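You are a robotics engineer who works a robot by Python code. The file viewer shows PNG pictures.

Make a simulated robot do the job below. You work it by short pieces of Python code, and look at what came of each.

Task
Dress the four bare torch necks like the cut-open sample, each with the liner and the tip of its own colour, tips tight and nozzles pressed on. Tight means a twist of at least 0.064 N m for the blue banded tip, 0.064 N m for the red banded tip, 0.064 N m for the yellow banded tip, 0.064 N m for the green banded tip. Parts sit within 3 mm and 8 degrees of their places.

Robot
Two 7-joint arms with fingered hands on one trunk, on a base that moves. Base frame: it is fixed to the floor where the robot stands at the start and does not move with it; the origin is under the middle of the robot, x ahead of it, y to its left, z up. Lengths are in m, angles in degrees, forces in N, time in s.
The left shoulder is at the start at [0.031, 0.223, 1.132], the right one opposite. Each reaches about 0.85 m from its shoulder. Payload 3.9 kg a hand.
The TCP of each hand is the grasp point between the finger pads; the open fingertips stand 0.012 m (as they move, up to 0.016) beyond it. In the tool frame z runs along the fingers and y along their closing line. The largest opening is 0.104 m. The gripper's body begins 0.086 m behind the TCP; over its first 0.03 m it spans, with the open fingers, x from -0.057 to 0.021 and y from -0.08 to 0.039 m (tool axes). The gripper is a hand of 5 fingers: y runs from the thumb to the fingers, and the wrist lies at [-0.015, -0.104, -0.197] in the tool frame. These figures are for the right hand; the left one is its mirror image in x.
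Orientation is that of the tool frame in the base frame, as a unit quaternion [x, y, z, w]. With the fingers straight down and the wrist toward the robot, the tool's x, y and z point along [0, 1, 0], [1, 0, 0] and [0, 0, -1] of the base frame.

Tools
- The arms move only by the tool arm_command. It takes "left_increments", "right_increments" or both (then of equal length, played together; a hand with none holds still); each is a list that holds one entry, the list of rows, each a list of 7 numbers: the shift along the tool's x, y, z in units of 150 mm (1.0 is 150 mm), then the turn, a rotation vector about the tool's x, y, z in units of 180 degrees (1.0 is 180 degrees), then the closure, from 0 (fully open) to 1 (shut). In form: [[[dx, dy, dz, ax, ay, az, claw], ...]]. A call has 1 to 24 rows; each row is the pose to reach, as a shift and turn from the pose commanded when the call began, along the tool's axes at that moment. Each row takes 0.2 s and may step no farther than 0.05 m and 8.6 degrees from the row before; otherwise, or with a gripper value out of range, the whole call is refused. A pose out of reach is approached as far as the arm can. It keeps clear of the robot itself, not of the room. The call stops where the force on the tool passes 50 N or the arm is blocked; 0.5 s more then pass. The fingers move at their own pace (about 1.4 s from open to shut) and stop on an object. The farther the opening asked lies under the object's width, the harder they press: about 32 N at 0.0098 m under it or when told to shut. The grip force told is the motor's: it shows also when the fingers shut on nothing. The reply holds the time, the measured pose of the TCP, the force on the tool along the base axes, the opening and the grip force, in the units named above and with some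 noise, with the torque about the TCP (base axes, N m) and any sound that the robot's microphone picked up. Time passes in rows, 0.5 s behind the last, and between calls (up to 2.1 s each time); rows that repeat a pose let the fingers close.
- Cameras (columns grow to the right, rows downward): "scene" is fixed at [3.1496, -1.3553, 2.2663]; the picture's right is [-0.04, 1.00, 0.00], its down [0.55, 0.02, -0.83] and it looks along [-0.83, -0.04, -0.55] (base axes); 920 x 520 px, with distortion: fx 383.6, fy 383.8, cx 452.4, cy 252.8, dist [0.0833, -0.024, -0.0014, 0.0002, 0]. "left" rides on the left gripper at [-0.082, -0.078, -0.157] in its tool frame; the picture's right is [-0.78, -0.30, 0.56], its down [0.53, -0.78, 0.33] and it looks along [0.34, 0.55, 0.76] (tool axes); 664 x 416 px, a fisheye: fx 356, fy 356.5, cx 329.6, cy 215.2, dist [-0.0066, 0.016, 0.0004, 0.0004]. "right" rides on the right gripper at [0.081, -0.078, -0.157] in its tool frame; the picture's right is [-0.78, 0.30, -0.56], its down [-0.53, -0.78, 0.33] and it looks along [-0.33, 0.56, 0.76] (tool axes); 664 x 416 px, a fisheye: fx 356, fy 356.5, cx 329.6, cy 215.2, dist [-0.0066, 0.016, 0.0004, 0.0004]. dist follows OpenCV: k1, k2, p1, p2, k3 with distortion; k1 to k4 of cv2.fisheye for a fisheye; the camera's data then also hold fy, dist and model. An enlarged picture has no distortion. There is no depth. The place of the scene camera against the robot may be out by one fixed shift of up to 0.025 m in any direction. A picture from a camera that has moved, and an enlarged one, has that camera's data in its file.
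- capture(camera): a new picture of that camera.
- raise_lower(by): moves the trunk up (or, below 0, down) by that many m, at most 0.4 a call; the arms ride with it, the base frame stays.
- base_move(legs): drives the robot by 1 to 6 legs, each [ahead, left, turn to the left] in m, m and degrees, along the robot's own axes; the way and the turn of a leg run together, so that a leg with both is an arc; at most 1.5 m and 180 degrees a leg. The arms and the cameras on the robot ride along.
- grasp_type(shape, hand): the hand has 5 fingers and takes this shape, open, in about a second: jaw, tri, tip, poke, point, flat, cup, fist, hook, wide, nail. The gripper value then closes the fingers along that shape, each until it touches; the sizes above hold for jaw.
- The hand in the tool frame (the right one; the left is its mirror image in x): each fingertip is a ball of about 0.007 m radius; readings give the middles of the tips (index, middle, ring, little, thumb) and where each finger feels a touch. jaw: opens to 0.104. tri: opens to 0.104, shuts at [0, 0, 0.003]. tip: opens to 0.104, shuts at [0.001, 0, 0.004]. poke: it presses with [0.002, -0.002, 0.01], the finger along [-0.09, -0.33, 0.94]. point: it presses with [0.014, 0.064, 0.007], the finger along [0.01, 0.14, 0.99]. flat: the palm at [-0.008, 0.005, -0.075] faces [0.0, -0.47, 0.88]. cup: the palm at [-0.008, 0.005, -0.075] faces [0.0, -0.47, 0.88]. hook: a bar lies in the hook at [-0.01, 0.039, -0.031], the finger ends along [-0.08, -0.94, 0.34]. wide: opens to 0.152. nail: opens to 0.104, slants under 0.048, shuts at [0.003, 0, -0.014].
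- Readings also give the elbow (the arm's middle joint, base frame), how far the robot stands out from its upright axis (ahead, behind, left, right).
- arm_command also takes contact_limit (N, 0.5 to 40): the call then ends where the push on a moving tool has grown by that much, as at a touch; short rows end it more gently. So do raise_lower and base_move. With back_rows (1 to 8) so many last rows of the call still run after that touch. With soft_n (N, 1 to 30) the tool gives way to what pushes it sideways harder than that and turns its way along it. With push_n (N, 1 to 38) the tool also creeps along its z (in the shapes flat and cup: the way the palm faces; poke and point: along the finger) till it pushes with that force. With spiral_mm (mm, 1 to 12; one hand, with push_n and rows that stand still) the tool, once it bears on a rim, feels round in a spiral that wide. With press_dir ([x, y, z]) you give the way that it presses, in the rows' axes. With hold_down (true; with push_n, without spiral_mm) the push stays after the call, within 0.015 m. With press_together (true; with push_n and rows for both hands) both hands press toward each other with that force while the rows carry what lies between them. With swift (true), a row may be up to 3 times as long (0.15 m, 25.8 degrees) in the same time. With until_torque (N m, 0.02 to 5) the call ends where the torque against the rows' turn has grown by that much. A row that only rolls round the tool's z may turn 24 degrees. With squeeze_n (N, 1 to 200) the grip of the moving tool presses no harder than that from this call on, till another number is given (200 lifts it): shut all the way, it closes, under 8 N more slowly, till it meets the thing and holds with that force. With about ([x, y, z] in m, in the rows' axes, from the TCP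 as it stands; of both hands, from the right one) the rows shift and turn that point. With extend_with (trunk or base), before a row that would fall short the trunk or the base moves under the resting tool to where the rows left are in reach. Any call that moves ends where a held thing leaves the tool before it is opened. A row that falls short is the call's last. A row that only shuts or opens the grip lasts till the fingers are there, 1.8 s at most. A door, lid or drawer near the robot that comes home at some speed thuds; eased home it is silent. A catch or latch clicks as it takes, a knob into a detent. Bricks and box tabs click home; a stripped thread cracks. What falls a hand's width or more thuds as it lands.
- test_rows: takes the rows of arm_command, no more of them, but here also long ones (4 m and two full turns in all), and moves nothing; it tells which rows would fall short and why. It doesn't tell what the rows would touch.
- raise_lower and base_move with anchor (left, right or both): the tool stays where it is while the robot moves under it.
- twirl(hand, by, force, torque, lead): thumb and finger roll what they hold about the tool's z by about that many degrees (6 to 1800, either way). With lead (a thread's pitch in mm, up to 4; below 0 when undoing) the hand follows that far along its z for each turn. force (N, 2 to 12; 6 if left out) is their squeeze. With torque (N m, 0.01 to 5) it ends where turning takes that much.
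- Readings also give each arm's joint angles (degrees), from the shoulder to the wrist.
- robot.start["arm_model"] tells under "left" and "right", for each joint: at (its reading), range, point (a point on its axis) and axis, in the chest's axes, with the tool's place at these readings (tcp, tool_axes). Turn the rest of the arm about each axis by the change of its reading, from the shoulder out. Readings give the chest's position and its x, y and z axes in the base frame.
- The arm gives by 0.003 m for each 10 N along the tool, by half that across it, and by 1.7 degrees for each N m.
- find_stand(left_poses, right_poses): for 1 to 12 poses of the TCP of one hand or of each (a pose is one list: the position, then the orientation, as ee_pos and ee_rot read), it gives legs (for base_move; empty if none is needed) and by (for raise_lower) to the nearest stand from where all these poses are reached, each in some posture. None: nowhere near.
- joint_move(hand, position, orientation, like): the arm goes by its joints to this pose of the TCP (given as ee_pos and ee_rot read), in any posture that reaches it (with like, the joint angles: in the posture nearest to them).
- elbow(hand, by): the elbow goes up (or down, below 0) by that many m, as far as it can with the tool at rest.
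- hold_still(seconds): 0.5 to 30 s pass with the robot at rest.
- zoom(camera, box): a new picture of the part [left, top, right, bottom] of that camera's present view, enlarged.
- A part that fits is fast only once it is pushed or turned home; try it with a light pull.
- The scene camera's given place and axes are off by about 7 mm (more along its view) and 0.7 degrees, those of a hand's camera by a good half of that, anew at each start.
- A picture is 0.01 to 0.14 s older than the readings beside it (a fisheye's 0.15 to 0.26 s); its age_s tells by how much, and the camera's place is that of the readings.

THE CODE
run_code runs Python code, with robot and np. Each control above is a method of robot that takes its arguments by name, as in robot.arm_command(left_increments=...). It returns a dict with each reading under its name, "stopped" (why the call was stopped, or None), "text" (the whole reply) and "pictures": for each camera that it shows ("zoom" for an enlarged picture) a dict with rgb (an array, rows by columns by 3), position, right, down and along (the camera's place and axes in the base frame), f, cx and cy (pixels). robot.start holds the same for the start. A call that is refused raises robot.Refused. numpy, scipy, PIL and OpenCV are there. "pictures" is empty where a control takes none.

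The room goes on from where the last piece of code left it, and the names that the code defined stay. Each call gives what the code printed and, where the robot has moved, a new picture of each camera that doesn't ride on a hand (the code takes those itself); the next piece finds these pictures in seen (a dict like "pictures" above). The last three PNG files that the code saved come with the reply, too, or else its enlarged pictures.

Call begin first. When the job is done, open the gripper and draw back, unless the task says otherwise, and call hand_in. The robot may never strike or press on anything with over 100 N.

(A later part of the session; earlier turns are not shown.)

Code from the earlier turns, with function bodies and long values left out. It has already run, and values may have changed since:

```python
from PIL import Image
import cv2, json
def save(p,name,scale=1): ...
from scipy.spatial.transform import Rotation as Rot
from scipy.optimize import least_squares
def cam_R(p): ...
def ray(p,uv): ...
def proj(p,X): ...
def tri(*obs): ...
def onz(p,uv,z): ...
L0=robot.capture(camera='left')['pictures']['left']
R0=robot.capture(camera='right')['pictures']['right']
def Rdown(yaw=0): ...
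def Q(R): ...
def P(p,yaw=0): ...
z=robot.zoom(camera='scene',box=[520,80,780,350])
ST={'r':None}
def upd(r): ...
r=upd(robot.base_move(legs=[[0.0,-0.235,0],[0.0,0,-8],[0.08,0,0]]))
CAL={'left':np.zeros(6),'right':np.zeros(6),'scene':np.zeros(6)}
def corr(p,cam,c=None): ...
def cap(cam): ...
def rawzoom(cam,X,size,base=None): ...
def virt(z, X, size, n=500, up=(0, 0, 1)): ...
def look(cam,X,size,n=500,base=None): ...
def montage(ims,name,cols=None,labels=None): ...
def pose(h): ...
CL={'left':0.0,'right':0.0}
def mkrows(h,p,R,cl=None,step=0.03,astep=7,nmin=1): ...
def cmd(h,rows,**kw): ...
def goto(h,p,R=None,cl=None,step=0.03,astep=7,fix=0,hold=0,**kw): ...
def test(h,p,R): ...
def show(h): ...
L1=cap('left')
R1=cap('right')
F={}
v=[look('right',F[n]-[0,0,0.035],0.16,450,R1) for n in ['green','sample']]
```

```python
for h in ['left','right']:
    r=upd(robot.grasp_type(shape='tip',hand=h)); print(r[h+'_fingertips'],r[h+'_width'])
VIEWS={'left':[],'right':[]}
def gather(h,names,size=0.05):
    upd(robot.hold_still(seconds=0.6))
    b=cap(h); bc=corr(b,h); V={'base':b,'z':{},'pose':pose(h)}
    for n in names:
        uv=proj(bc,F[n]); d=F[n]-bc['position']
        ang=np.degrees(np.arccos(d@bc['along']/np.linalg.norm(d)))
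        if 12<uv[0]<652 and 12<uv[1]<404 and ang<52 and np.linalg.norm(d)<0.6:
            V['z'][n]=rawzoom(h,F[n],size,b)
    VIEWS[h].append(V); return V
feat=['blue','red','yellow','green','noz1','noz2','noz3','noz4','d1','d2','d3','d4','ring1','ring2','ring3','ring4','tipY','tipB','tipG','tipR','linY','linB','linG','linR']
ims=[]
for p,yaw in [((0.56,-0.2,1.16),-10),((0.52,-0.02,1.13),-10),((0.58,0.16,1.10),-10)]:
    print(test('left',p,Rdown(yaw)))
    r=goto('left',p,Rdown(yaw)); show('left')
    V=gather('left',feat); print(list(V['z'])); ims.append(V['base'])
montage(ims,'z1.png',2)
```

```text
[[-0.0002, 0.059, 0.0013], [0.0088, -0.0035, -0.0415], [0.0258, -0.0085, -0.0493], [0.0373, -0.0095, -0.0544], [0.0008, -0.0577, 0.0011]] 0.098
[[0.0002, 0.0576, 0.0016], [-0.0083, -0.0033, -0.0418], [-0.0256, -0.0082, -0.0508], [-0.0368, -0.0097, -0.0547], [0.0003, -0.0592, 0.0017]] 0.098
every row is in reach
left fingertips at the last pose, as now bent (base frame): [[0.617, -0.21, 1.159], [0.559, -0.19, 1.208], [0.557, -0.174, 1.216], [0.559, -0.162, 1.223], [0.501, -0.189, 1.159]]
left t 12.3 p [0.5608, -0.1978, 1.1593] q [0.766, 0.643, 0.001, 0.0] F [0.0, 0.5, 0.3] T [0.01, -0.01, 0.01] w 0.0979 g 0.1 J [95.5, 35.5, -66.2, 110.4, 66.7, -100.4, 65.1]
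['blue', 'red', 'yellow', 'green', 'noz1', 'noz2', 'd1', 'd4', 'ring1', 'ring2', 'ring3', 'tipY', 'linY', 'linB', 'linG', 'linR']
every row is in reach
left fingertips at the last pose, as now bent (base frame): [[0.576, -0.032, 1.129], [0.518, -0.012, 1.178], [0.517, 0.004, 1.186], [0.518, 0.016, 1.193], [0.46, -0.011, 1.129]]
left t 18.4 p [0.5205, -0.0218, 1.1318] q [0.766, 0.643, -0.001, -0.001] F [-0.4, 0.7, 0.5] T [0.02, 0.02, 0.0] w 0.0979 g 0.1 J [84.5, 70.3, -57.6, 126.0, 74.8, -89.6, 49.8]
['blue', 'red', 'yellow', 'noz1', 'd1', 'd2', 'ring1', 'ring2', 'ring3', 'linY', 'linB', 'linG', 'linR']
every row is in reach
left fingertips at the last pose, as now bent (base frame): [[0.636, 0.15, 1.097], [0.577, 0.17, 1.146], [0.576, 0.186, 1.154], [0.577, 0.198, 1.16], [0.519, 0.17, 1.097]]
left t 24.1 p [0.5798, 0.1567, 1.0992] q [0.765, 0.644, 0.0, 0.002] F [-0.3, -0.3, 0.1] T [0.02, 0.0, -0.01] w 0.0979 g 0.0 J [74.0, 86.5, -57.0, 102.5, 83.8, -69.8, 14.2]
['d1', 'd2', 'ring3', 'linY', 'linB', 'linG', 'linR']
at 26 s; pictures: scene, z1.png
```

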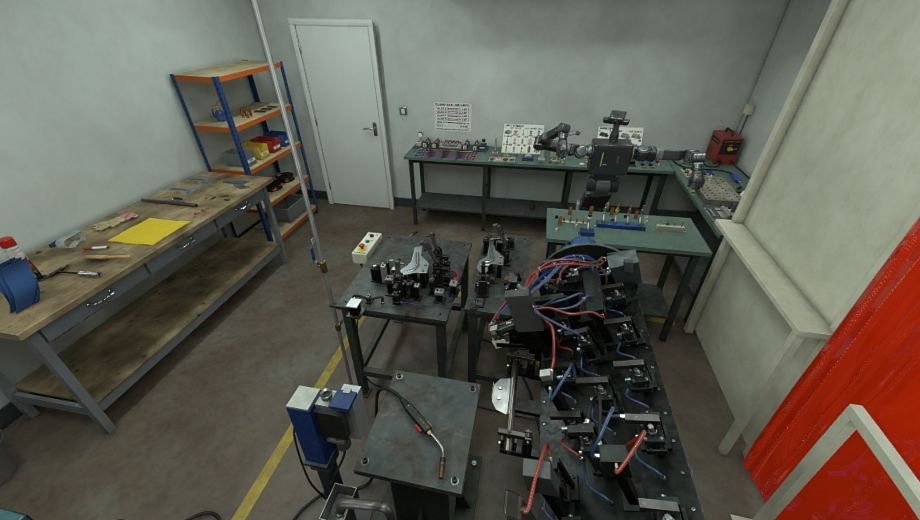

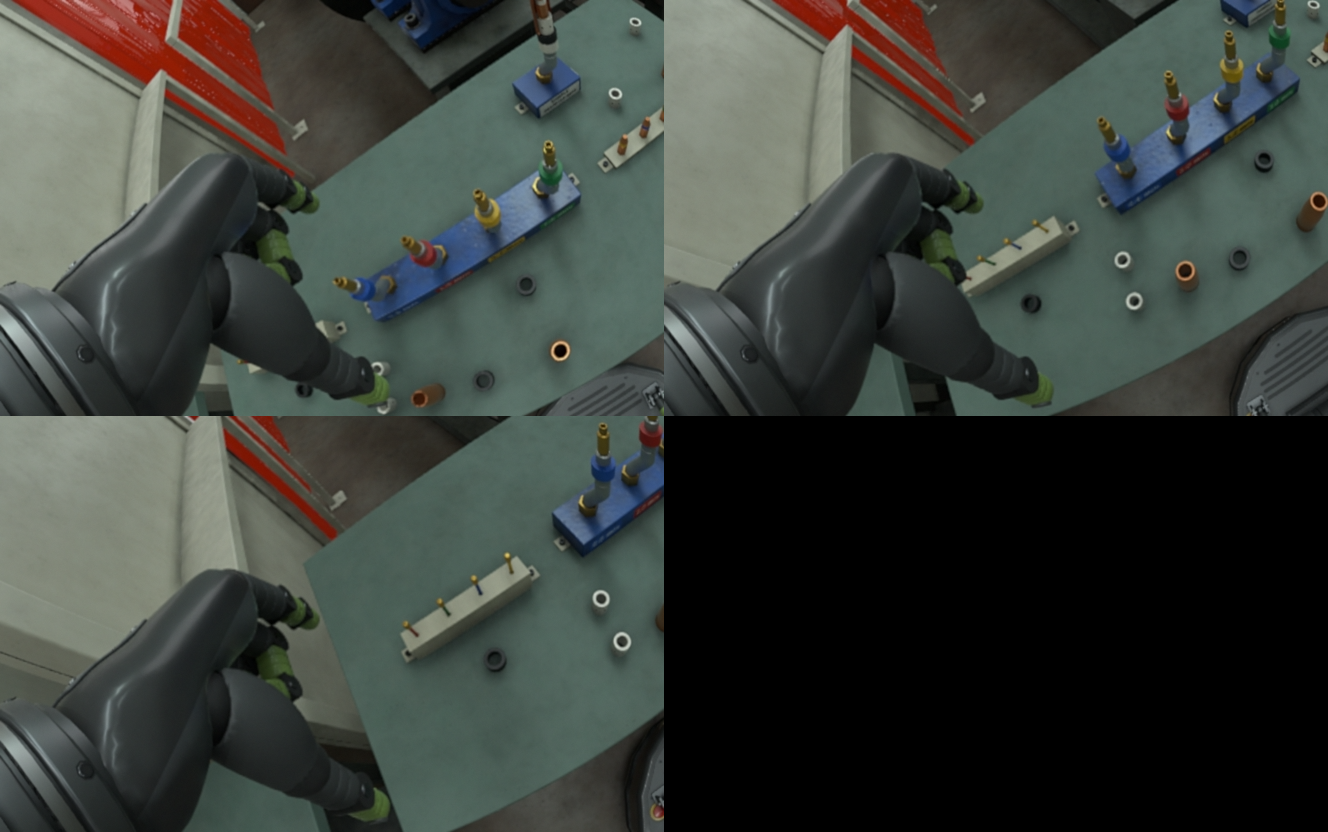

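```python
ims=[]
for p,yaw in [((0.66,0.02,1.12),-55),((0.64,-0.14,1.13),-60),((0.54,-0.10,1.13),25),((0.58,-0.27,1.13),-30)]:
    t=test('left',p,Rdown(yaw)); print(t.split('\n')[0])
    if 'every row' not in t: continue
    r=goto('left',p,Rdown(yaw)); show('left')
    V=gather('left',feat); print(list(V['z'])); ims.append(V['base'])
r=goto('left',(0.55,0.1,1.15),Rdown(-20)); show('left')
montage(ims,'z1.png',2)
ims=[]
for p,yaw in [((0.48,-0.72,1.10),-10),((0.52,-0.52,1.14),-10),((0.55,-0.36,1.14),-10),((0.60,-0.30,1.14),40),((0.62,-0.58,1.14),35),((0.52,-0.45,1.14),-45)]:
    t=test('right',p,Rdown(yaw)); print(t.split('\n')[0])
    if 'every row' not in t: continue
    r=goto('right',p,Rdown(yaw)); show('right')
    V=gather('right',feat); print(list(V['z'])); ims.append(V['base'])
montage(ims,'z2.png',2)
```

```text
every row is in reach
left t 30.6 p [0.6577, 0.0237, 1.1188] q [0.955, 0.298, -0.002, -0.001] F [-0.5, -0.5, 0.0] T [0.0, -0.02, 0.0] w 0.0979 g 0.0 J [82.2, 57.0, -56.5, 76.4, 97.4, -82.2, -29.3]
['blue', 'red', 'noz1', 'noz2', 'd1', 'd2', 'ring1', 'ring2', 'ring3', 'linY', 'linB', 'linG', 'linR']
every row is in reach
left t 35.5 p [0.6417, -0.1405, 1.1292] q [0.965, 0.262, 0.001, 0.0] F [0.5, -0.4, 0.0] T [0.01, -0.01, 0.02] w 0.0979 g 0.1 J [86.6, 43.2, -61.9, 85.3, 91.5, -78.1, -11.3]
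['blue', 'red', 'yellow', 'green', 'noz1', 'noz2', 'd1', 'd2', 'ring1', 'ring2', 'tipY', 'tipB']
every row is in reach
left t 41.9 p [0.54, -0.1013, 1.1344] q [0.538, 0.843, 0.002, 0.0] F [0.3, -0.4, 0.6] T [0.0, 0.01, -0.01] w 0.0979 g 0.1 J [100.9, 45.7, -79.1, 119.9, 67.7, -111.1, 98.0]
['blue', 'red', 'yellow', 'noz1', 'd1', 'd2', 'ring1', 'ring2', 'ring3', 'linY', 'linB', 'linG', 'linR']
every row is in reach
left t 47.3 p [0.578, -0.2716, 1.1283] q [0.866, 0.5, -0.002, 0.001] F [-0.5, 0.1, 0.9] T [0.0, -0.02, 0.03] w 0.0979 g 0.2 J [98.4, 30.7, -78.7, 102.3, 71.4, -79.1, 50.6]
['blue', 'red', 'yellow', 'green', 'noz2', 'noz4', 'd4', 'ring2', 'tipY', 'tipB', 'tipG', 'tipR']
left t 53.8 p [0.5533, 0.1, 1.1523] q [0.82, 0.572, 0.001, 0.002] F [-0.1, 0.5, -0.2] T [0.02, 0.01, 0.02] w 0.0979 g 0.0 J [93.0, 83.9, -67.6, 108.0, 90.1, -76.8, 12.5]
every row is in reach
right t 57.5 p [0.4793, -0.7196, 1.1006] q [0.766, 0.643, 0.001, 0.0] F [0.2, -0.6, -0.4] T [0.0, 0.0, 0.0] w 0.0979 g 0.1 J [-16.6, 111.1, 17.1, 107.7, 89.4, -49.9, 33.3]
['noz3', 'noz4', 'd3', 'd4', 'ring4', 'tipY', 'tipB', 'tipG', 'tipR']
every row is in reach
right t 62.6 p [0.5193, -0.5197, 1.1408] q [0.766, 0.643, 0.0, -0.001] F [-0.6, -0.6, 0.0] T [0.01, 0.0, -0.01] w 0.0979 g 0.0 J [-33.6, 136.7, 42.3, 115.0, 87.6, -54.4, 68.7]
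['yellow', 'green', 'noz3', 'noz4', 'd3', 'd4', 'ring2', 'ring4', 'tipY', 'tipB', 'tipG', 'tipR']
right hand would fall short: row 3 (row 3: joint 1, 2 at its end (1 is at the shoulder); short by 0.039 m and 0.0 degrees; another posture of the arm reaches the last pose; with extend_with the robot looks for a place from which the rows are in reach)
right hand would fall short: row 3, 4 (row 3: joint 1, 2 at its end (1 is at the shoulder); short by 0.016 m and 3.0 degrees; another posture of the arm reaches the last pose; with extend_with the robot looks for a place from which the rows are in reach)
every row is in reach
right t 67.9 p [0.6241, -0.5793, 1.1392] q [0.461, 0.887, -0.003, -0.003] F [0.0, -0.1, -0.1] T [-0.01, -0.01, 0.0] w 0.0979 g 0.1 J [-60.0, 135.1, 62.3, 72.9, 125.1, -56.1, -23.8]
['yellow', 'green', 'noz3', 'd3', 'd4', 'ring2', 'tipY', 'tipB', 'tipG', 'tipR']
every row is in reach
right t 73.9 p [0.5169, -0.4531, 1.1375] q [0.922, 0.386, 0.002, 0.001] F [0.5, 0.2, 0.5] T [0.01, -0.04, -0.03] w 0.0979 g 0.0 J [-66.5, 146.6, 84.7, 110.6, 75.3, -103.8, 108.9]
['yellow', 'green', 'noz3', 'noz4', 'd3', 'd4', 'ring2', 'ring4', 'tipY', 'tipB', 'tipG', 'tipR']
at 77 s; pictures: scene, z1.png, z2.png
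```

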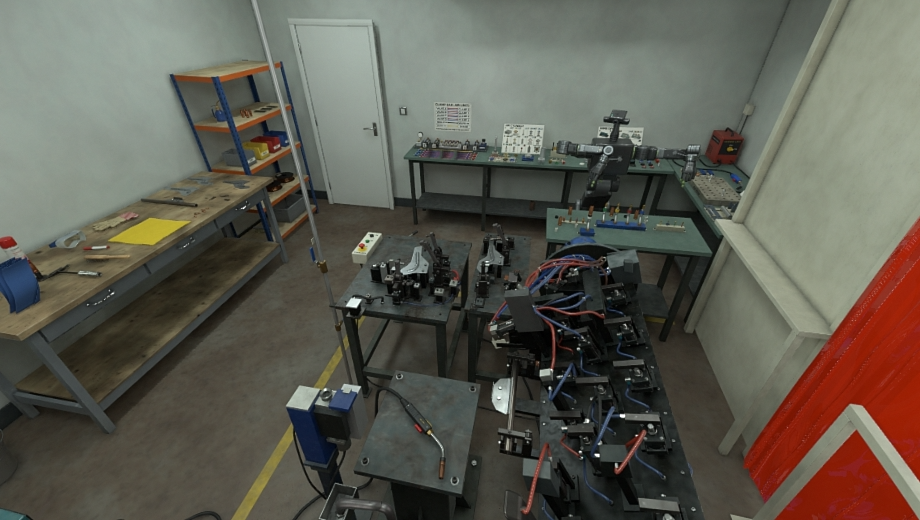

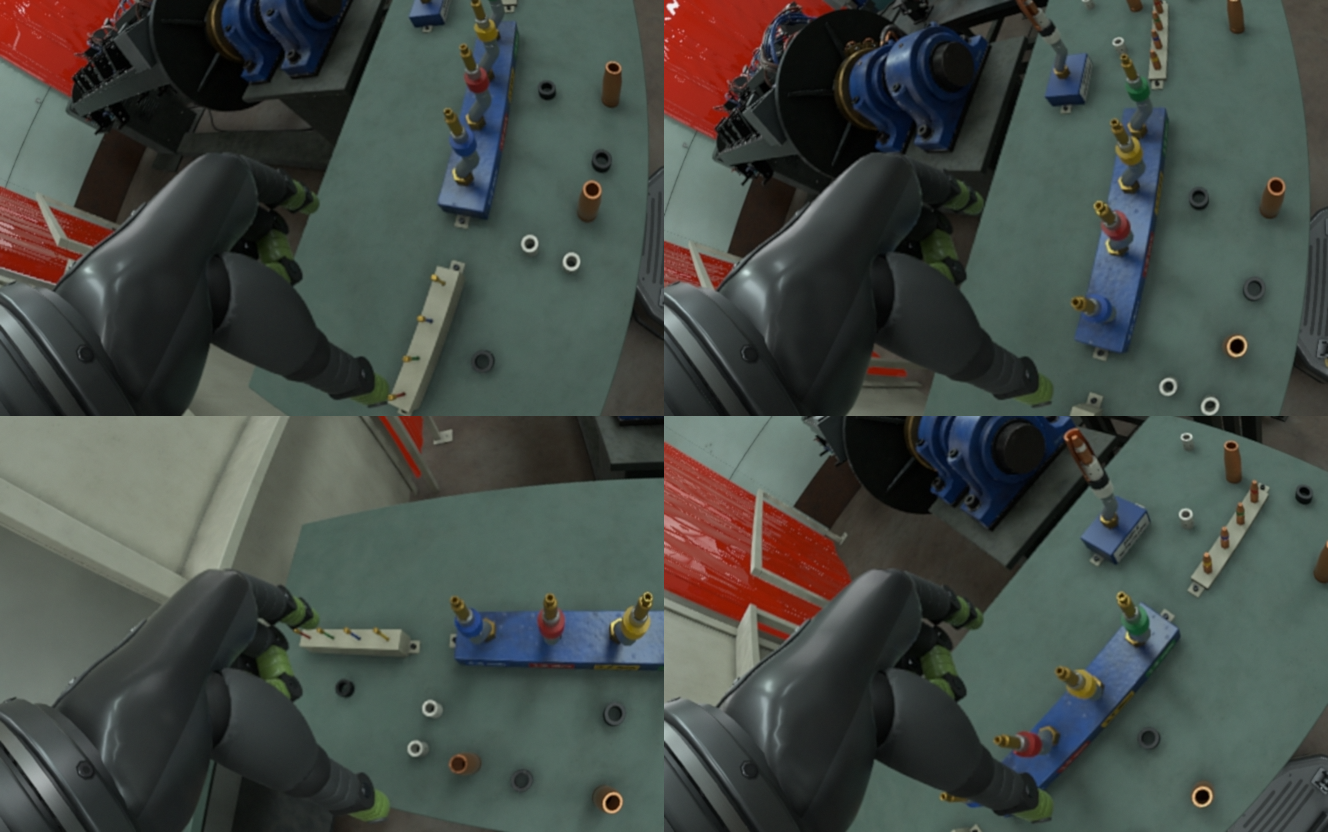

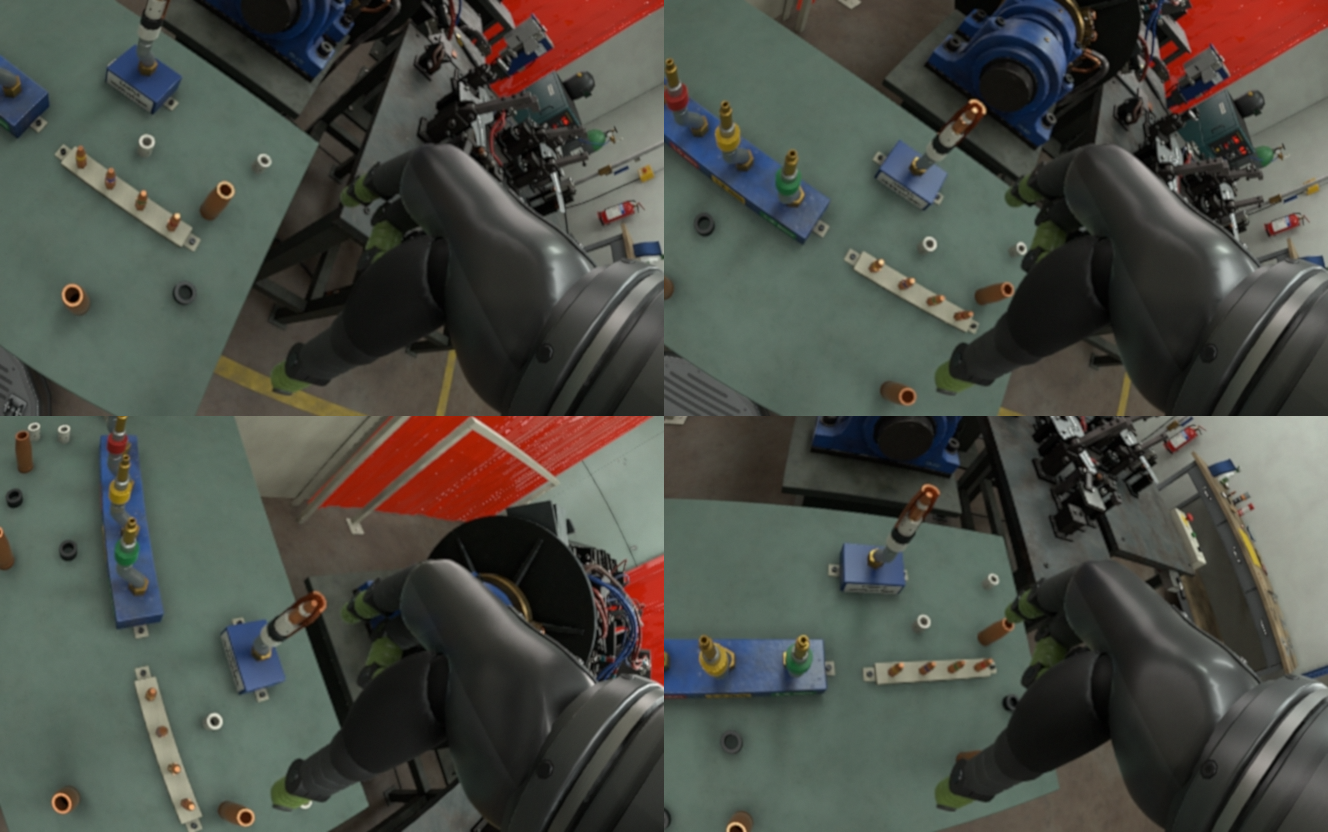

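```python
r=goto('right',(0.52,-0.60,1.22),Rdown(-10)); show('right')
r=upd(robot.joint_move(hand='right',position=[0.53,-0.6,1.22],orientation=Q(Rdown(0)),like=[90,60,-60,110,80,-85,30])); show('right')
ims=[]
for p,yaw in [((0.55,-0.36,1.14),-10),((0.62,-0.32,1.14),45),((0.58,-0.22,1.14),15),((0.55,-0.42,1.13),25)]:
    t=test('right',p,Rdown(yaw)); print(t.split('\n')[0])
    if 'every row' not in t: continue
    r=goto('right',p,Rdown(yaw)); show('right')
    V=gather('right',feat); print(list(V['z'])); ims.append(V['base'])
montage(ims,'z2.png',2)
for h in VIEWS:
    for V in VIEWS[h]:
        p,R=V['pose']; b=V['base']; print(h,R.T@(b['position']-p), R.T@b['along'], R.T@b['right'])
```

```text
right t 80.4 p [0.5204, -0.5999, 1.2205] q [0.766, 0.642, -0.002, -0.001] F [0.2, 0.4, -0.9] T [0.03, -0.02, 0.0] w 0.0979 g 0.1 J [-48.6, 121.3, 74.5, 102.8, 88.1, -78.7, 46.1]
right t 85.9 p [0.5306, -0.6011, 1.221] q [0.707, 0.707, 0.0, 0.0] F [-0.7, 0.3, 0.9] T [0.01, 0.01, 0.0] w 0.0979 g 0.1 J [94.4, 56.5, -57.7, 99.5, 77.1, -93.7, 31.2]
every row is in reach
right t 88.9 p [0.5505, -0.358, 1.1382] q [0.766, 0.643, -0.002, 0.001] F [-0.8, 0.5, -0.4] T [0.02, 0.0, -0.01] w 0.0979 g 0.0 J [92.6, 24.3, -71.1, 105.4, 59.5, -101.7, 74.7]
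['blue', 'red', 'yellow', 'green', 'noz2', 'noz4', 'd4', 'ring1', 'ring2', 'ring4', 'tipY', 'tipB', 'tipG', 'tipR']
every row is in reach
right t 94.3 p [0.6189, -0.319, 1.1407] q [0.38, 0.925, 0.004, 0.0] F [0.4, -0.1, 1.4] T [0.02, 0.0, 0.0] w 0.0979 g 0.1 J [88.0, 20.6, -64.6, 80.4, 80.0, -76.3, 4.7]
['blue', 'red', 'yellow', 'green', 'noz1', 'noz2', 'd1', 'd2', 'ring1', 'ring2', 'ring3', 'linY', 'linB', 'linG', 'linR']
every row is in reach
right t 99.3 p [0.5806, -0.2231, 1.1404] q [0.611, 0.791, -0.002, 0.0] F [-0.4, 0.5, 0.0] T [-0.01, 0.01, 0.0] w 0.0979 g 0.0 J [94.7, 8.1, -73.8, 88.7, 62.5, -86.4, 55.6]
['blue', 'red', 'yellow', 'green', 'noz1', 'd1', 'd2', 'ring1', 'ring2', 'ring3', 'linY', 'linB', 'linG', 'linR']
every row is in reach
right t 104.6 p [0.5472, -0.419, 1.1294] q [0.539, 0.842, -0.001, 0.0] F [0.0, 0.3, 0.8] T [0.02, 0.04, 0.02] w 0.0979 g 0.1 J [86.2, 40.9, -64.5, 106.7, 73.7, -80.9, 30.8]
['blue', 'red', 'yellow', 'green', 'noz1', 'noz2', 'd1', 'd2', 'd4', 'ring1', 'ring2', 'tipY', 'tipB', 'linY']
left [-0.081  -0.0778 -0.1592] [0.3356 0.5553 0.7609] [-0.7759 -0.2951  0.5576]
left [-0.0801 -0.079  -0.1581] [0.3346 0.5556 0.7611] [-0.7776 -0.2935  0.5561]
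left [-0.0778 -0.0804 -0.1579] [0.3317 0.5582 0.7606] [-0.7746 -0.299   0.5573]
left [-0.0798 -0.0785 -0.1572] [0.3366 0.5563 0.7599] [-0.7757 -0.2937  0.5586]
left [-0.0813 -0.0793 -0.1577] [0.3352 0.5573 0.7596] [-0.7751 -0.2954  0.5586]
left [-0.0797 -0.0792 -0.1562] [0.335  0.5568 0.7601] [-0.776  -0.2944  0.5577]
left [-0.0807 -0.0789 -0.1579] [0.3354 0.5531 0.7626] [-0.7775 -0.2947  0.5556]
right [ 0.0794 -0.0797 -0.155 ] [-0.335   0.5577  0.7594] [-0.7743  0.2963 -0.5592]
right [ 0.0798 -0.0776 -0.156 ] [-0.3346  0.5567  0.7603] [-0.7737  0.2984 -0.5589]
right [ 0.0806 -0.0796 -0.1574] [-0.3335  0.5539  0.763 ] [-0.7753  0.2993 -0.5561]
right [ 0.081  -0.078  -0.1565] [-0.3333  0.5552  0.762 ] [-0.7758  0.2978 -0.5564]
right [ 0.0811 -0.0784 -0.1562] [-0.334   0.5535  0.7629] [-0.7773  0.296  -0.555 ]
right [ 0.0808 -0.079  -0.1572] [-0.3326  0.5559  0.7618] [-0.7758  0.2979 -0.5562]
right [ 0.081  -0.0799 -0.1574] [-0.3336  0.5543  0.7626] [-0.7763  0.2974 -0.5558]
right [ 0.0809 -0.0794 -0.1566] [-0.3343  0.5563  0.7608] [-0.7758  0.2959 -0.5572]
at 108 s; pictures: scene, z2.png
```

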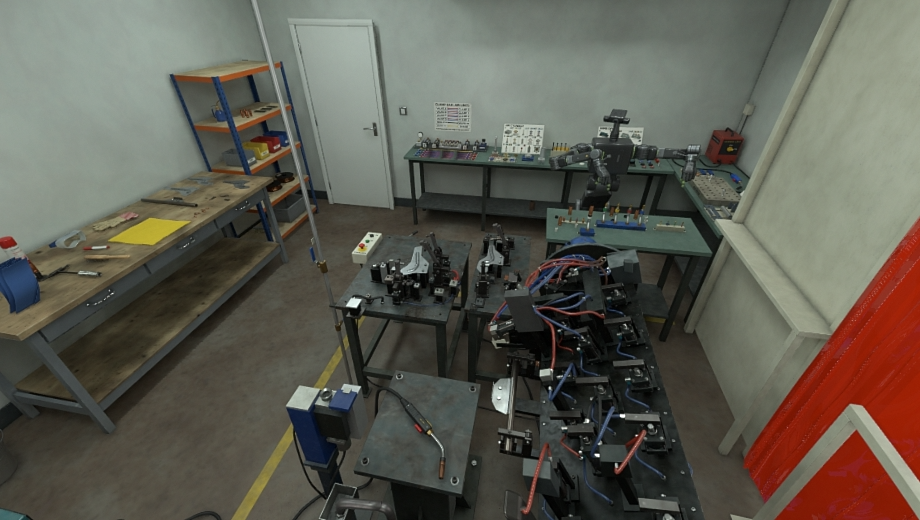

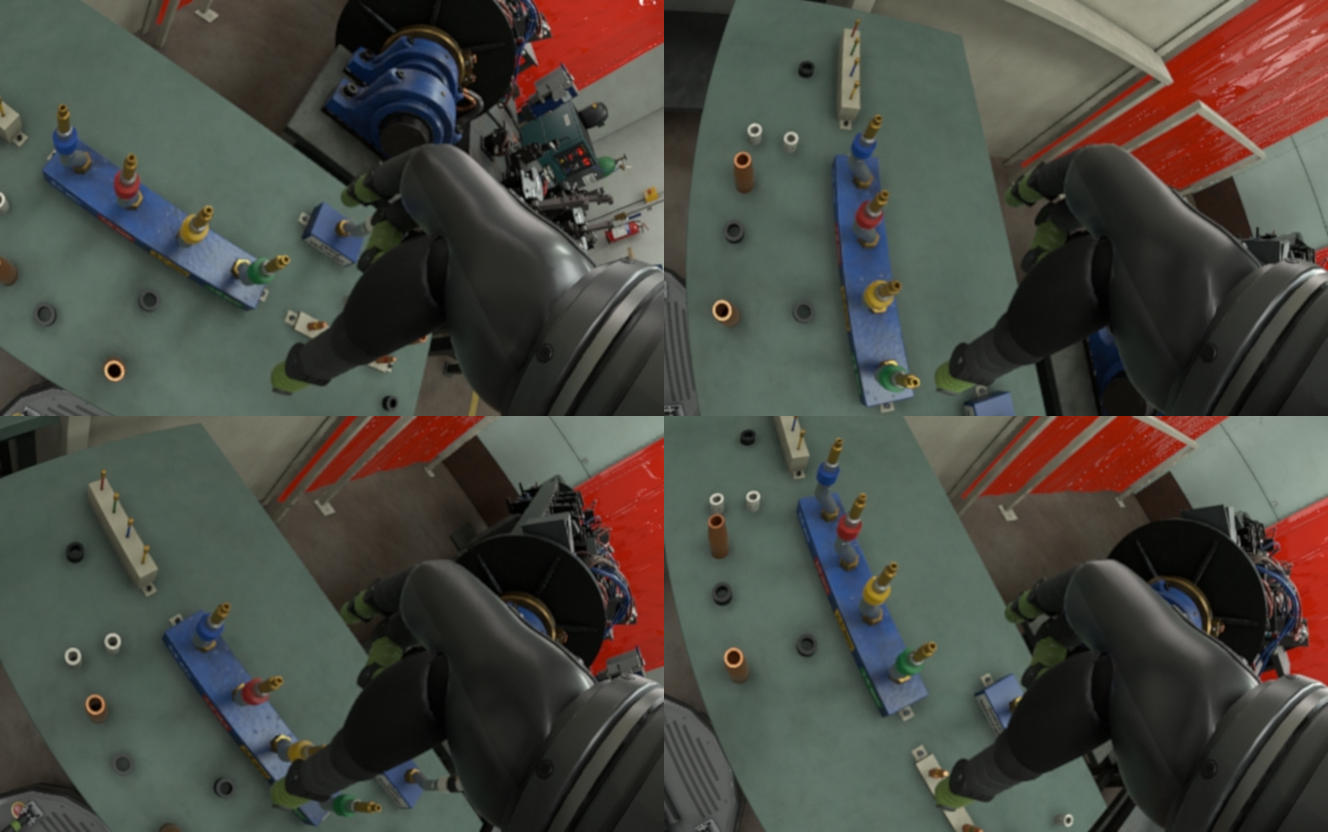

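```python
import pickle
pickle.dump(VIEWS,open('views.pkl','wb'))
ims=[];lab=[]
for h,i in [('left',1),('left',4),('right',0),('right',7)]:
    V=VIEWS[h][i]
    for n in V['z']:
        if V['z'][n] is not None and len(ims)<40:
            ims.append(virt(corr(V['z'][n],h),F[n],0.045,160)); lab.append(f'{h[0]}{i} {n}')
montage(ims,'z1.png',8,lab)
```

```text
at 108 s; pictures: z1.png
```

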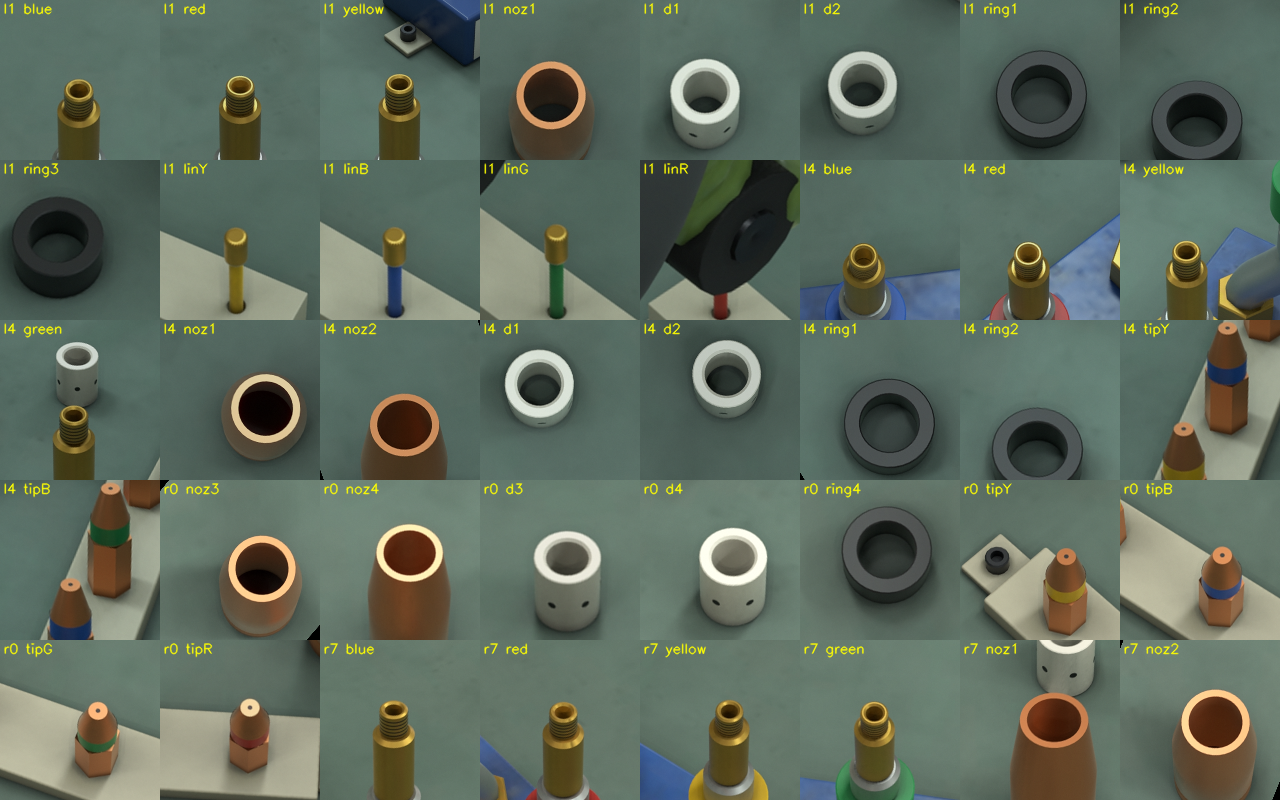

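```python
from scipy.signal import fftconvolve
def rect(z,X,size=0.05,res=0.0001):
    n=int(size/res); R=cam_R(z); K=np.array([[z['f'],0,z['cx']],[0,z['f'],z['cy']],[0,0,1]])
    o=np.array(X,float)+np.array([-(n-1)/2*res,-(n-1)/2*res,0])
    Hm=K@np.linalg.inv(R)@np.array([[res,0,0],[0,res,0],o-z['position']]).T
    return cv2.warpPerspective(np.ascontiguousarray(z['rgb']),Hm,(n,n),flags=cv2.INTER_CUBIC|cv2.WARP_INVERSE_MAP,borderMode=cv2.BORDER_REPLICATE),o
def g2field(im,sig=1.2,eps=3.0):
    g=cv2.GaussianBlur(im.astype(np.float32),(0,0),sig)
    gx=cv2.Sobel(g,cv2.CV_32F,1,0)/8; gy=cv2.Sobel(g,cv2.CV_32F,0,1)/8
    c=((gx+1j*gy)**2).sum(2); m=(gx**2+gy**2).sum(2)
    return c/(np.sqrt(m+1e-6)*(np.sqrt(m)+eps))
def findcirc(z,X,radii,search=0.012,res=0.0001,w=1.2,scales=(1.0,)):
    im,o=rect(z,X,2*(max(radii)+search)+0.004,res); G=g2field(im); best=None
    for s in scales:
        k=int(max(radii)*s/res+6); yy,xx=np.mgrid[-k:k+1,-k:k+1]; rr=np.hypot(xx,yy); K=np.zeros(rr.shape,complex)
        for r0 in radii:
            a=np.exp(-(rr-r0*s/res)**2/(2*w*w)); K+=a/a.sum()*np.exp(-2j*np.arctan2(yy,xx))/len(radii)
        S=fftconvolve(G,K,mode='same').real; n=S.shape[0]; yy,xx=np.mgrid[:n,:n]
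        S2=np.where(np.hypot(xx-(n-1)/2,yy-(n-1)/2)>search/res,-1,S)
        j,i=np.unravel_index(S2.argmax(),S.shape)
        dx=(S[j,i-1]-S[j,i+1])/(2*(S[j,i-1]-2*S[j,i]+S[j,i+1])); dy=(S[j-1,i]-S[j+1,i])/(2*(S[j-1,i]-2*S[j,i]+S[j+1,i]))
        if best is None or S[j,i]>best[1]: best=(o+np.array([(i+np.clip(dx,-1,1))*res,(j+np.clip(dy,-1,1))*res,0]),S[j,i],s)
    return best
def radii(n):
    if n.startswith('noz'): return [0.0095,0.0075]
    if n.startswith('ring'): return [0.0126,0.0085]
    if n.startswith('tip'): return [0.0025,0.0008]
    if n.startswith('lin'): return None
    if n[0]=='d': return [0.0095]
    return [0.0039,0.0026]
OBS=[]
for h in VIEWS:
    for i,V in enumerate(VIEWS[h]):
        for n,z in V['z'].items():
            if z is None or radii(n) is None: continue
            zc=corr(z,h); X,sc,s=findcirc(zc,F[n],radii(n),search=0.014,scales=(0.96,0.98,1,1.02,1.04))
            OBS.append(dict(h=h,i=i,n=n,uv=proj(zc,X),sc=sc,s=s,z=z))
for n in feat: print(n,[(round(o['sc'],2),o['s']) for o in OBS if o['n']==n])
def BA(OBS,usepose=False,verbose=True):
    names=sorted({o['n'] for o in OBS})
    def res(x):
        out=[];c={'left':x[:6],'right':x[6:12]}
        for o in OBS:
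            z=corr(o['z'],o['h'],c[o['h']]); X=x[12+3*names.index(o['n']):][:3]
            out+=list((proj(z,X)-o['uv'])/z['f']*np.linalg.norm(X-z['position'])*1000)
        return np.array(out)
    x0=np.concatenate([CAL['left'],CAL['right']]+[F[n] for n in names])
    s=least_squares(res,x0,loss='soft_l1',f_scale=0.3,x_scale=0.001); e=np.hypot(*res(s.x).reshape(-1,2).T)
    return s.x,names,e
good=[o for o in OBS if o['sc']>0.35]
x,names,e=BA(good); print(len(good),np.percentile(e,[25,50,75,90])); print(x[:6],x[6:12])
```

```text
blue [(np.float64(0.77), 1.02), (np.float64(0.81), 1), (np.float64(0.83), 1.02), (np.float64(0.76), 1), (np.float64(0.79), 1), (np.float64(0.79), 1.02), (np.float64(0.78), 1), (np.float64(0.8), 1), (np.float64(0.79), 1), (np.float64(0.8), 1)]
red [(np.float64(0.72), 0.98), (np.float64(0.8), 0.98), (np.float64(0.78), 0.98), (np.float64(0.77), 0.98), (np.float64(0.73), 0.98), (np.float64(0.72), 1), (np.float64(0.74), 0.98), (np.float64(0.73), 0.98), (np.float64(0.76), 0.98), (np.float64(0.77), 0.98)]
yellow [(np.float64(0.81), 0.96), (np.float64(0.83), 0.98), (np.float64(0.84), 0.98), (np.float64(0.83), 0.98), (np.float64(0.81), 0.98), (np.float64(0.8), 0.98), (np.float64(0.8), 0.98), (np.float64(0.78), 0.96), (np.float64(0.83), 0.96), (np.float64(0.77), 0.96), (np.float64(0.12), 1.04), (np.float64(0.81), 0.98)]
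green [(np.float64(0.83), 0.98), (np.float64(0.8), 0.98), (np.float64(0.83), 0.98), (np.float64(0.82), 0.98), (np.float64(0.81), 0.98), (np.float64(0.79), 0.96), (np.float64(0.83), 0.96), (np.float64(0.81), 0.96), (np.float64(0.82), 0.96), (np.float64(0.83), 0.98)]
noz1 [(np.float64(0.68), 1.02), (np.float64(0.91), 1.02), (np.float64(0.92), 1.02), (np.float64(0.93), 1.02), (np.float64(0.78), 1.02), (np.float64(0.91), 1.02), (np.float64(0.92), 1.02), (np.float64(0.87), 1.02)]
noz2 [(np.float64(0.93), 1.02), (np.float64(0.91), 1.02), (np.float64(0.9), 1.02), (np.float64(0.93), 1.02), (np.float64(0.93), 1), (np.float64(0.93), 1), (np.float64(0.91), 1)]
noz3 [(np.float64(0.91), 1), (np.float64(0.9), 1), (np.float64(0.93), 1), (np.float64(0.09), 0.96)]
noz4 [(np.float64(0.88), 1), (np.float64(0.93), 0.98), (np.float64(0.87), 0.98), (np.float64(0.61), 0.98), (np.float64(0.31), 0.96)]
d1 [(np.float64(0.47), 1), (np.float64(0.91), 1.02), (np.float64(0.91), 1.02), (np.float64(0.92), 1.02), (np.float64(0.92), 1.02), (np.float64(0.89), 1.02), (np.float64(0.9), 1.02), (np.float64(0.91), 1.02), (np.float64(0.9), 1.02)]
d2 [(np.float64(0.9), 1.02), (np.float64(0.91), 1), (np.float64(0.91), 1.02), (np.float64(0.9), 1.02), (np.float64(0.89), 1.02), (np.float64(0.9), 1), (np.float64(0.91), 1), (np.float64(0.89), 1)]
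d3 [(np.float64(0.89), 0.98), (np.float64(0.88), 1), (np.float64(0.29), 0.96), (np.float64(0.87), 0.98)]
d4 [(np.float64(0.9), 1), (np.float64(0.89), 1), (np.float64(0.91), 1), (np.float64(0.9), 1), (np.float64(0.91), 1), (np.float64(0.9), 1), (np.float64(0.11), 0.98), (np.float64(0.12), 0.96)]
ring1 [(np.float64(0.69), 1), (np.float64(0.75), 1), (np.float64(0.71), 1), (np.float64(0.76), 1), (np.float64(0.69), 1), (np.float64(0.75), 0.98), (np.float64(0.75), 1), (np.float64(0.76), 1), (np.float64(0.71), 1)]
ring2 [(np.float64(0.72), 0.98), (np.float64(0.74), 1), (np.float64(0.16), 0.98), (np.float64(0.33), 1.04), (np.float64(0.76), 0.98), (np.float64(0.71), 0.98), (np.float64(0.65), 0.98), (np.float64(0.62), 0.98), (np.float64(0.73), 0.98), (np.float64(0.67), 0.98), (np.float64(0.73), 0.98), (np.float64(0.74), 0.98), (np.float64(0.64), 0.98)]
ring3 [(np.float64(0.49), 1.02), (np.float64(0.52), 1.02), (np.float64(0.68), 1.02), (np.float64(0.67), 1), (np.float64(0.54), 1.02), (np.float64(0.53), 1), (np.float64(0.53), 1.02)]
ring4 [(np.float64(0.76), 0.98), (np.float64(0.1), 0.96), (np.float64(0.53), 0.98), (np.float64(0.69), 1)]
tipY [(np.float64(0.81), 1.04), (np.float64(0.78), 1.04), (np.float64(0.81), 1.04), (np.float64(0.79), 1.04), (np.float64(0.85), 1.04), (np.float64(0.81), 1.04), (np.float64(0.82), 1.04), (np.float64(0.81), 1.04), (np.float64(0.85), 1.04)]
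tipB [(np.float64(0.78), 1.04), (np.float64(0.8), 1.04), (np.float64(0.82), 1.04), (np.float64(0.85), 1.04), (np.float64(0.77), 1.04), (np.float64(0.8), 1.04), (np.float64(0.07), 0.96), (np.float64(0.31), 1.02)]
tipG [(np.float64(0.8), 1.04), (np.float64(0.85), 1.04), (np.float64(0.84), 1.04), (np.float64(0.83), 1.04), (np.float64(0.78), 1.02), (np.float64(0.11), 0.96)]
tipR [(np.float64(0.81), 1.04), (np.float64(0.87), 1.04), (np.float64(0.82), 1.04), (np.float64(0.84), 1.04), (np.float64(0.81), 1.02), (np.float64(0.82), 1.04)]
linY []
linB []
linG []
linR []
145 [0.3236 0.5924 1.1154 1.9083]
[-0.035  -0.0246 -0.0471 -0.0028 -0.0024 -0.0042] [ 0.0372 -0.0174 -0.0515  0.0076 -0.0032 -0.0039]
at 108 s; pictures: none, as the robot has not moved
```

```python
good=[o for o in OBS if o['sc']>0.45]
NOM={}
for h in VIEWS:
    Ts=[(V['pose'][1].T@(V['base']['position']-V['pose'][0]),V['pose'][1].T@cam_R(V['base'])) for V in VIEWS[h]]
    NOM[h]=(np.mean([t[0] for t in Ts],0),Rot.from_matrix([t[1] for t in Ts]).mean().as_matrix())
print(NOM)
def fromtcp(z,h,ps):
    q=dict(z); q['position']=ps[0]+ps[1]@NOM[h][0]; q['right'],q['down'],q['along']=(ps[1]@NOM[h][1]).T; return q
from scipy.sparse import lil_matrix
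def BA2(OBS,mode,sv=(0.0007,0.0015),free=True):
    names=sorted({o['n'] for o in OBS}); vs=sorted({(o['h'],o['i']) for o in OBS}); nb=12+3*len(names)
    Z=[o['z'] if mode=='cam' else fromtcp(o['z'],o['h'],VIEWS[o['h']][o['i']]['pose']) for o in OBS]
    Rs=[cam_R(corr(z,'scene')) for z in Z]; Rs=np.array(Rs); Ps=np.array([z['position'] for z in Z])
    uvn=np.array([[(o['uv'][0]-o['z']['cx'])/o['z']['f'],(o['uv'][1]-o['z']['cy'])/o['z']['f'],1] for o in OBS]); uvn/=np.linalg.norm(uvn,axis=1)[:,None]
    hi=np.array([0 if o['h']=='left' else 1 for o in OBS]); ni=np.array([names.index(o['n']) for o in OBS]); vi=np.array([vs.index((o['h'],o['i'])) for o in OBS])
    def res(x,raw=False):
        c=x[:12].reshape(2,6)[hi]; X=x[12:nb].reshape(-1,3)[ni]; dv=x[nb:].reshape(-1,6) if free else np.zeros((len(vs),6)); d=dv[vi]
        R=Rot.from_rotvec(d[:,3:]).as_matrix()@Rs@Rot.from_rotvec(c[:,3:]).as_matrix(); p=Ps+np.einsum('nij,nj->ni',Rs,c[:,:3])+d[:,:3]
        w=np.einsum('nij,nj->ni',R,uvn); v=X-p; e=v-w*(v*w).sum(1)[:,None]
        if raw: return np.linalg.norm(e,axis=1)*1000
        pr=x[:12]/np.tile([0.003]*3+[0.005]*3,2)
        return np.concatenate([e.ravel()/0.0001,pr,(dv/np.array([sv[0]]*3+[sv[1]]*3)).ravel()])
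    x0=np.concatenate([np.zeros(12)]+[F[n] for n in names]+([np.zeros(6*len(vs))] if free else []))
    s=least_squares(res,x0,loss='soft_l1',f_scale=2,x_scale=0.001)
    return s.x,names,vs,res(s.x,True),nb
for mode in ['cam','tcp']:
    x,names,vs,e,nb=BA2(good,mode,free=False); print(mode,'fixed',np.percentile(e,[25,50,75,90])); print(x[:6],x[6:12])
    x,names,vs,e,nb=BA2(good,mode); print(mode,'free',np.percentile(e,[25,50,75,90,100])); print(x[:6],x[6:12])
    for v,d in zip(vs,x[nb:].reshape(-1,6)): print(v,np.round(d[:3]*1000,1),np.round(np.degrees(d[3:]),2))
    for n,X in zip(names,x[12:nb].reshape(-1,3)): print(n,X,end='; ')
    print()
```

```text
{'left': (array([-0.0801, -0.079 , -0.1578]), array([[-0.7761,  0.5344,  0.3349],
       [-0.2951, -0.777 ,  0.556 ],
       [ 0.5574,  0.3327,  0.7607]])), 'right': (array([ 0.0806, -0.0789, -0.1565]), array([[-0.7755, -0.5358, -0.3339],
       [ 0.2974, -0.7766,  0.5554],
       [-0.5569,  0.3315,  0.7616]]))}
cam fixed [0.2704 0.5201 0.8898 1.2786]
[-0.0185 -0.0145 -0.0237 -0.0028 -0.0013 -0.0045] [ 0.0202 -0.0076 -0.0283  0.0073 -0.0029 -0.0038]
cam free [0.0235 0.039  0.053  0.076  0.1889]
[-0.0003 -0.0028  0.0028 -0.0015  0.0016 -0.0037] [ 0.0004  0.0032 -0.0027  0.0055 -0.0012 -0.0045]
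('left', 0) [-0.8 -0.3 -0.3] [ 0.03 -0.06  0.04]
('left', 1) [ 0.3 -0.1 -0.1] [ 0.1   0.02 -0.04]
('left', 2) [ 0.1  0.6 -0.1] [0.03 0.01 0.14]
('left', 3) [ 0.1  0.4 -0.1] [ 0.02  0.08 -0.  ]
('left', 4) [ 0.4 -1.4  0.2] [ 0.01 -0.   -0.05]
('left', 5) [-0.6 -0.5  0.6] [-0.11 -0.03  0.01]
('left', 6) [ 0.4 -0.3 -0.1] [-0.07 -0.05 -0.05]
('right', 0) [0.1 0.1 0.1] [0.07 0.02 0.03]
('right', 1) [-0.7  0.7  0.1] [ 0.02  0.07 -0.06]
('right', 2) [ 0.3 -0.2 -0.5] [ 0.04 -0.02  0.  ]
('right', 3) [-1.1  0.2 -0.1] [-0.11 -0.03 -0.01]
('right', 4) [-0.   0.2  0.9] [-0.01 -0.03  0.09]
('right', 5) [-0.1 -0.1 -0.1] [ 0.01  0.03 -0.07]
('right', 6) [ 0.6  0.2 -0.3] [-0.07 -0.02 -0.02]
('right', 7) [ 0.8  0.2 -0. ] [-0.02  0.03  0.07]
blue [ 0.6382 -0.1444  1.0238]; d1 [ 0.5764 -0.0687  0.8719]; d2 [ 0.527  -0.05    0.8719]; d3 [ 0.6951 -0.7268  0.873 ]; d4 [ 0.6411 -0.5755  0.8726]; green [ 0.5968 -0.3813  1.0241]; noz1 [ 0.5068 -0.1151  0.9143]; noz2 [ 0.4575 -0.2737  0.9144]; noz3 [ 0.4388 -0.5778  0.9151]; noz4 [ 0.6036 -0.684   0.9153]; red [ 0.6244 -0.2234  1.0238]; ring1 [ 0.4843 -0.1781  0.8623]; ring2 [ 0.5475 -0.2911  0.8622]; ring3 [0.616  0.0666 0.8616]; ring4 [ 0.4932 -0.6867  0.863 ]; tipB [ 0.576  -0.558   0.8949]; tipG [ 0.5682 -0.6024  0.895 ]; tipR [ 0.5605 -0.6467  0.8951]; tipY [ 0.5837 -0.5137  0.8948]; yellow [ 0.6106 -0.3023  1.0239]; 
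tcp fixed [0.2999 0.5884 0.9479 1.1904]
[-0.0064 -0.0068 -0.0089  0.0018 -0.0049 -0.0055] [ 0.0077 -0.0009 -0.0141  0.0099  0.0002 -0.0026]
tcp free [0.0213 0.0358 0.0568 0.0771 0.2363]
[-0.0006 -0.0033  0.0033 -0.0009  0.0013 -0.0032] [-0.      0.0022 -0.0027  0.0052 -0.001  -0.0036]
('left', 0) [ 0.1 -0.5  1. ] [ 0.03 -0.03  0.04]
('left', 1) [ 0.6 -0.2  0.1] [-0.01  0.02  0.06]
('left', 2) [-0.6  1.1  0.3] [ 0.1   0.02 -0.1 ]
('left', 3) [ 0.8 -0.  -0.6] [-0.   -0.    0.04]
('left', 4) [-0.5 -1.3  0.1] [-0.   -0.07 -0.13]
('left', 5) [-0.8 -0.4 -1. ] [-0.08 -0.09  0.  ]
('left', 6) [ 0.1  0.2 -0. ] [-0.04  0.1   0.07]
('right', 0) [-0.4  0.1 -0.7] [-0.02  0.    0.08]
('right', 1) [ 0.2  0.2 -0.5] [-0.1   0.    0.06]
('right', 2) [-0.2 -0.2  0.2] [0.02 0.05 0.05]
('right', 3) [-0.7  0.5 -0. ] [-0.04 -0.03  0.02]
('right', 4) [0.4 0.5 0.4] [ 0.11 -0.   -0.06]
('right', 5) [ 0.4 -0.2  0.3] [ 0.05  0.04 -0.04]
('right', 6) [-0.  -0.3  0.4] [-0.06  0.06 -0.08]
('right', 7) [ 0.7  0.5 -0. ] [-0.01 -0.07  0.  ]
blue [ 0.6384 -0.1444  1.025 ]; d1 [ 0.577  -0.0691  0.8738]; d2 [ 0.5278 -0.0504  0.8739]; d3 [ 0.6948 -0.7245  0.8746]; d4 [ 0.641  -0.5736  0.8745]; green [ 0.597  -0.3802  1.0252]; noz1 [ 0.5076 -0.1151  0.9161]; noz2 [ 0.4584 -0.273   0.9162]; noz3 [ 0.4395 -0.5758  0.9165]; noz4 [ 0.6037 -0.6819  0.9166]; red [ 0.6245 -0.223   1.0251]; ring1 [ 0.4852 -0.1778  0.8644]; ring2 [ 0.548  -0.2904  0.8643]; ring3 [0.6165 0.0656 0.8637]; ring4 [ 0.4936 -0.6844  0.8645]; tipB [ 0.5762 -0.5562  0.8966]; tipG [ 0.5684 -0.6003  0.8967]; tipR [ 0.5607 -0.6445  0.8967]; tipY [ 0.5839 -0.512   0.8966]; yellow [ 0.6107 -0.3016  1.0251];
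at 108 s; pictures: none, as the robot has not moved
```

```python
xc,names,vs,e,nb=BA2(good,'cam')
CAL['left']=xc[:6].copy(); CAL['right']=xc[6:12].copy()
M={n:X.copy() for n,X in zip(names,xc[12:nb].reshape(-1,3))}
# level the map
grp={'neck':['blue','red','yellow','green'],'d':['d1','d2','d3','d4'],'noz':['noz1','noz2','noz3','noz4'],'ring':['ring1','ring2','ring3','ring4'],'tip':['tipY','tipB','tipG','tipR']}
A=[];b=[]
for k,(g,ns) in enumerate(grp.items()):
    for n in ns: A.append([M[n][0]-0.6,M[n][1]+0.26]+[1.0*(j==k) for j in range(5)]); b.append(M[n][2])
sol=np.linalg.lstsq(np.array(A),np.array(b),rcond=None)[0]; print(sol,(np.array(A)@sol-b)*1000)
c0=np.array([0.6,-0.26,1.0]); Rl=Rot.from_rotvec([-sol[1],sol[0],0]).as_matrix()
for n in M: M[n]=c0+Rl@(M[n]-c0)
for n in M: F[n]=M[n].copy()
print({n:M[n] for n in M})
r=goto('right',(0.50,-0.36,1.15),Rdown(0),cl=0.75); show('right')
print(r['right_fingertips'])
t=test('left',(0.60,-0.02,1.10),Rot.from_rotvec(np.radians(35)*np.array([-1,0,0])).as_matrix()@Rdown(-75)); print(t)
```

```text
[-0.0004 -0.0017  1.0239  0.8722  0.9145  0.8622  0.8944] [-0.0883  0.0025  0.0595  0.0264  0.0092 -0.0359 -0.05    0.0768 -0.0453  0.1615 -0.0454 -0.0709 -0.1872  0.1347  0.0334  0.019   0.0209  0.0129
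 -0.0089 -0.0249]
{'blue': array([ 0.6382, -0.1444,  1.024 ]), 'd1': array([ 0.5765, -0.0685,  0.8722]), 'd2': array([ 0.5271, -0.0498,  0.8722]), 'd3': array([ 0.6952, -0.7265,  0.8722]), 'd4': array([ 0.6412, -0.5752,  0.8721]), 'green': array([ 0.5968, -0.3813,  1.0239]), 'noz1': array([ 0.5068, -0.1149,  0.9145]), 'noz2': array([ 0.4575, -0.2736,  0.9143]), 'noz3': array([ 0.4389, -0.5777,  0.9145]), 'noz4': array([ 0.6037, -0.6839,  0.9145]), 'red': array([ 0.6244, -0.2234,  1.0239]), 'ring1': array([ 0.4843, -0.1779,  0.8624]), 'ring2': array([ 0.5476, -0.2909,  0.8621]), 'ring3': array([0.6161, 0.0668, 0.8622]), 'ring4': array([ 0.4932, -0.6864,  0.8622]), 'tipB': array([ 0.576 , -0.5578,  0.8944]), 'tipG': array([ 0.5683, -0.6022,  0.8944]), 'tipR': array([ 0.5606, -0.6465,  0.8944]), 'tipY': array([ 0.5838, -0.5135,  0.8944]), 'yellow': array([ 0.6106, -0.3024,  1.0238])}
right t 111.1 p [0.5022, -0.3586, 1.1531] q [0.71, 0.705, -0.001, 0.001] F [0.0, -0.4, -0.7] T [-0.04, 0.01, -0.02] w 0.0378 g 0.5 J [94.4, 29.6, -68.6, 115.7, 66.2, -100.5, 71.9]
[[0.0003, 0.0218, 0.0038], [-0.0092, -0.0039, -0.047], [-0.0252, -0.0081, -0.055], [-0.0365, -0.0078, -0.0619], [0.0003, -0.0305, 0.003]]
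every row is in reach
left fingertips at the last pose, as now bent (base frame): [[0.611, -0.067, 1.132], [0.604, 0.011, 1.137], [0.618, 0.023, 1.139], [0.629, 0.03, 1.143], [0.58, 0.027, 1.067]]
at 111 s; pictures: scene
```

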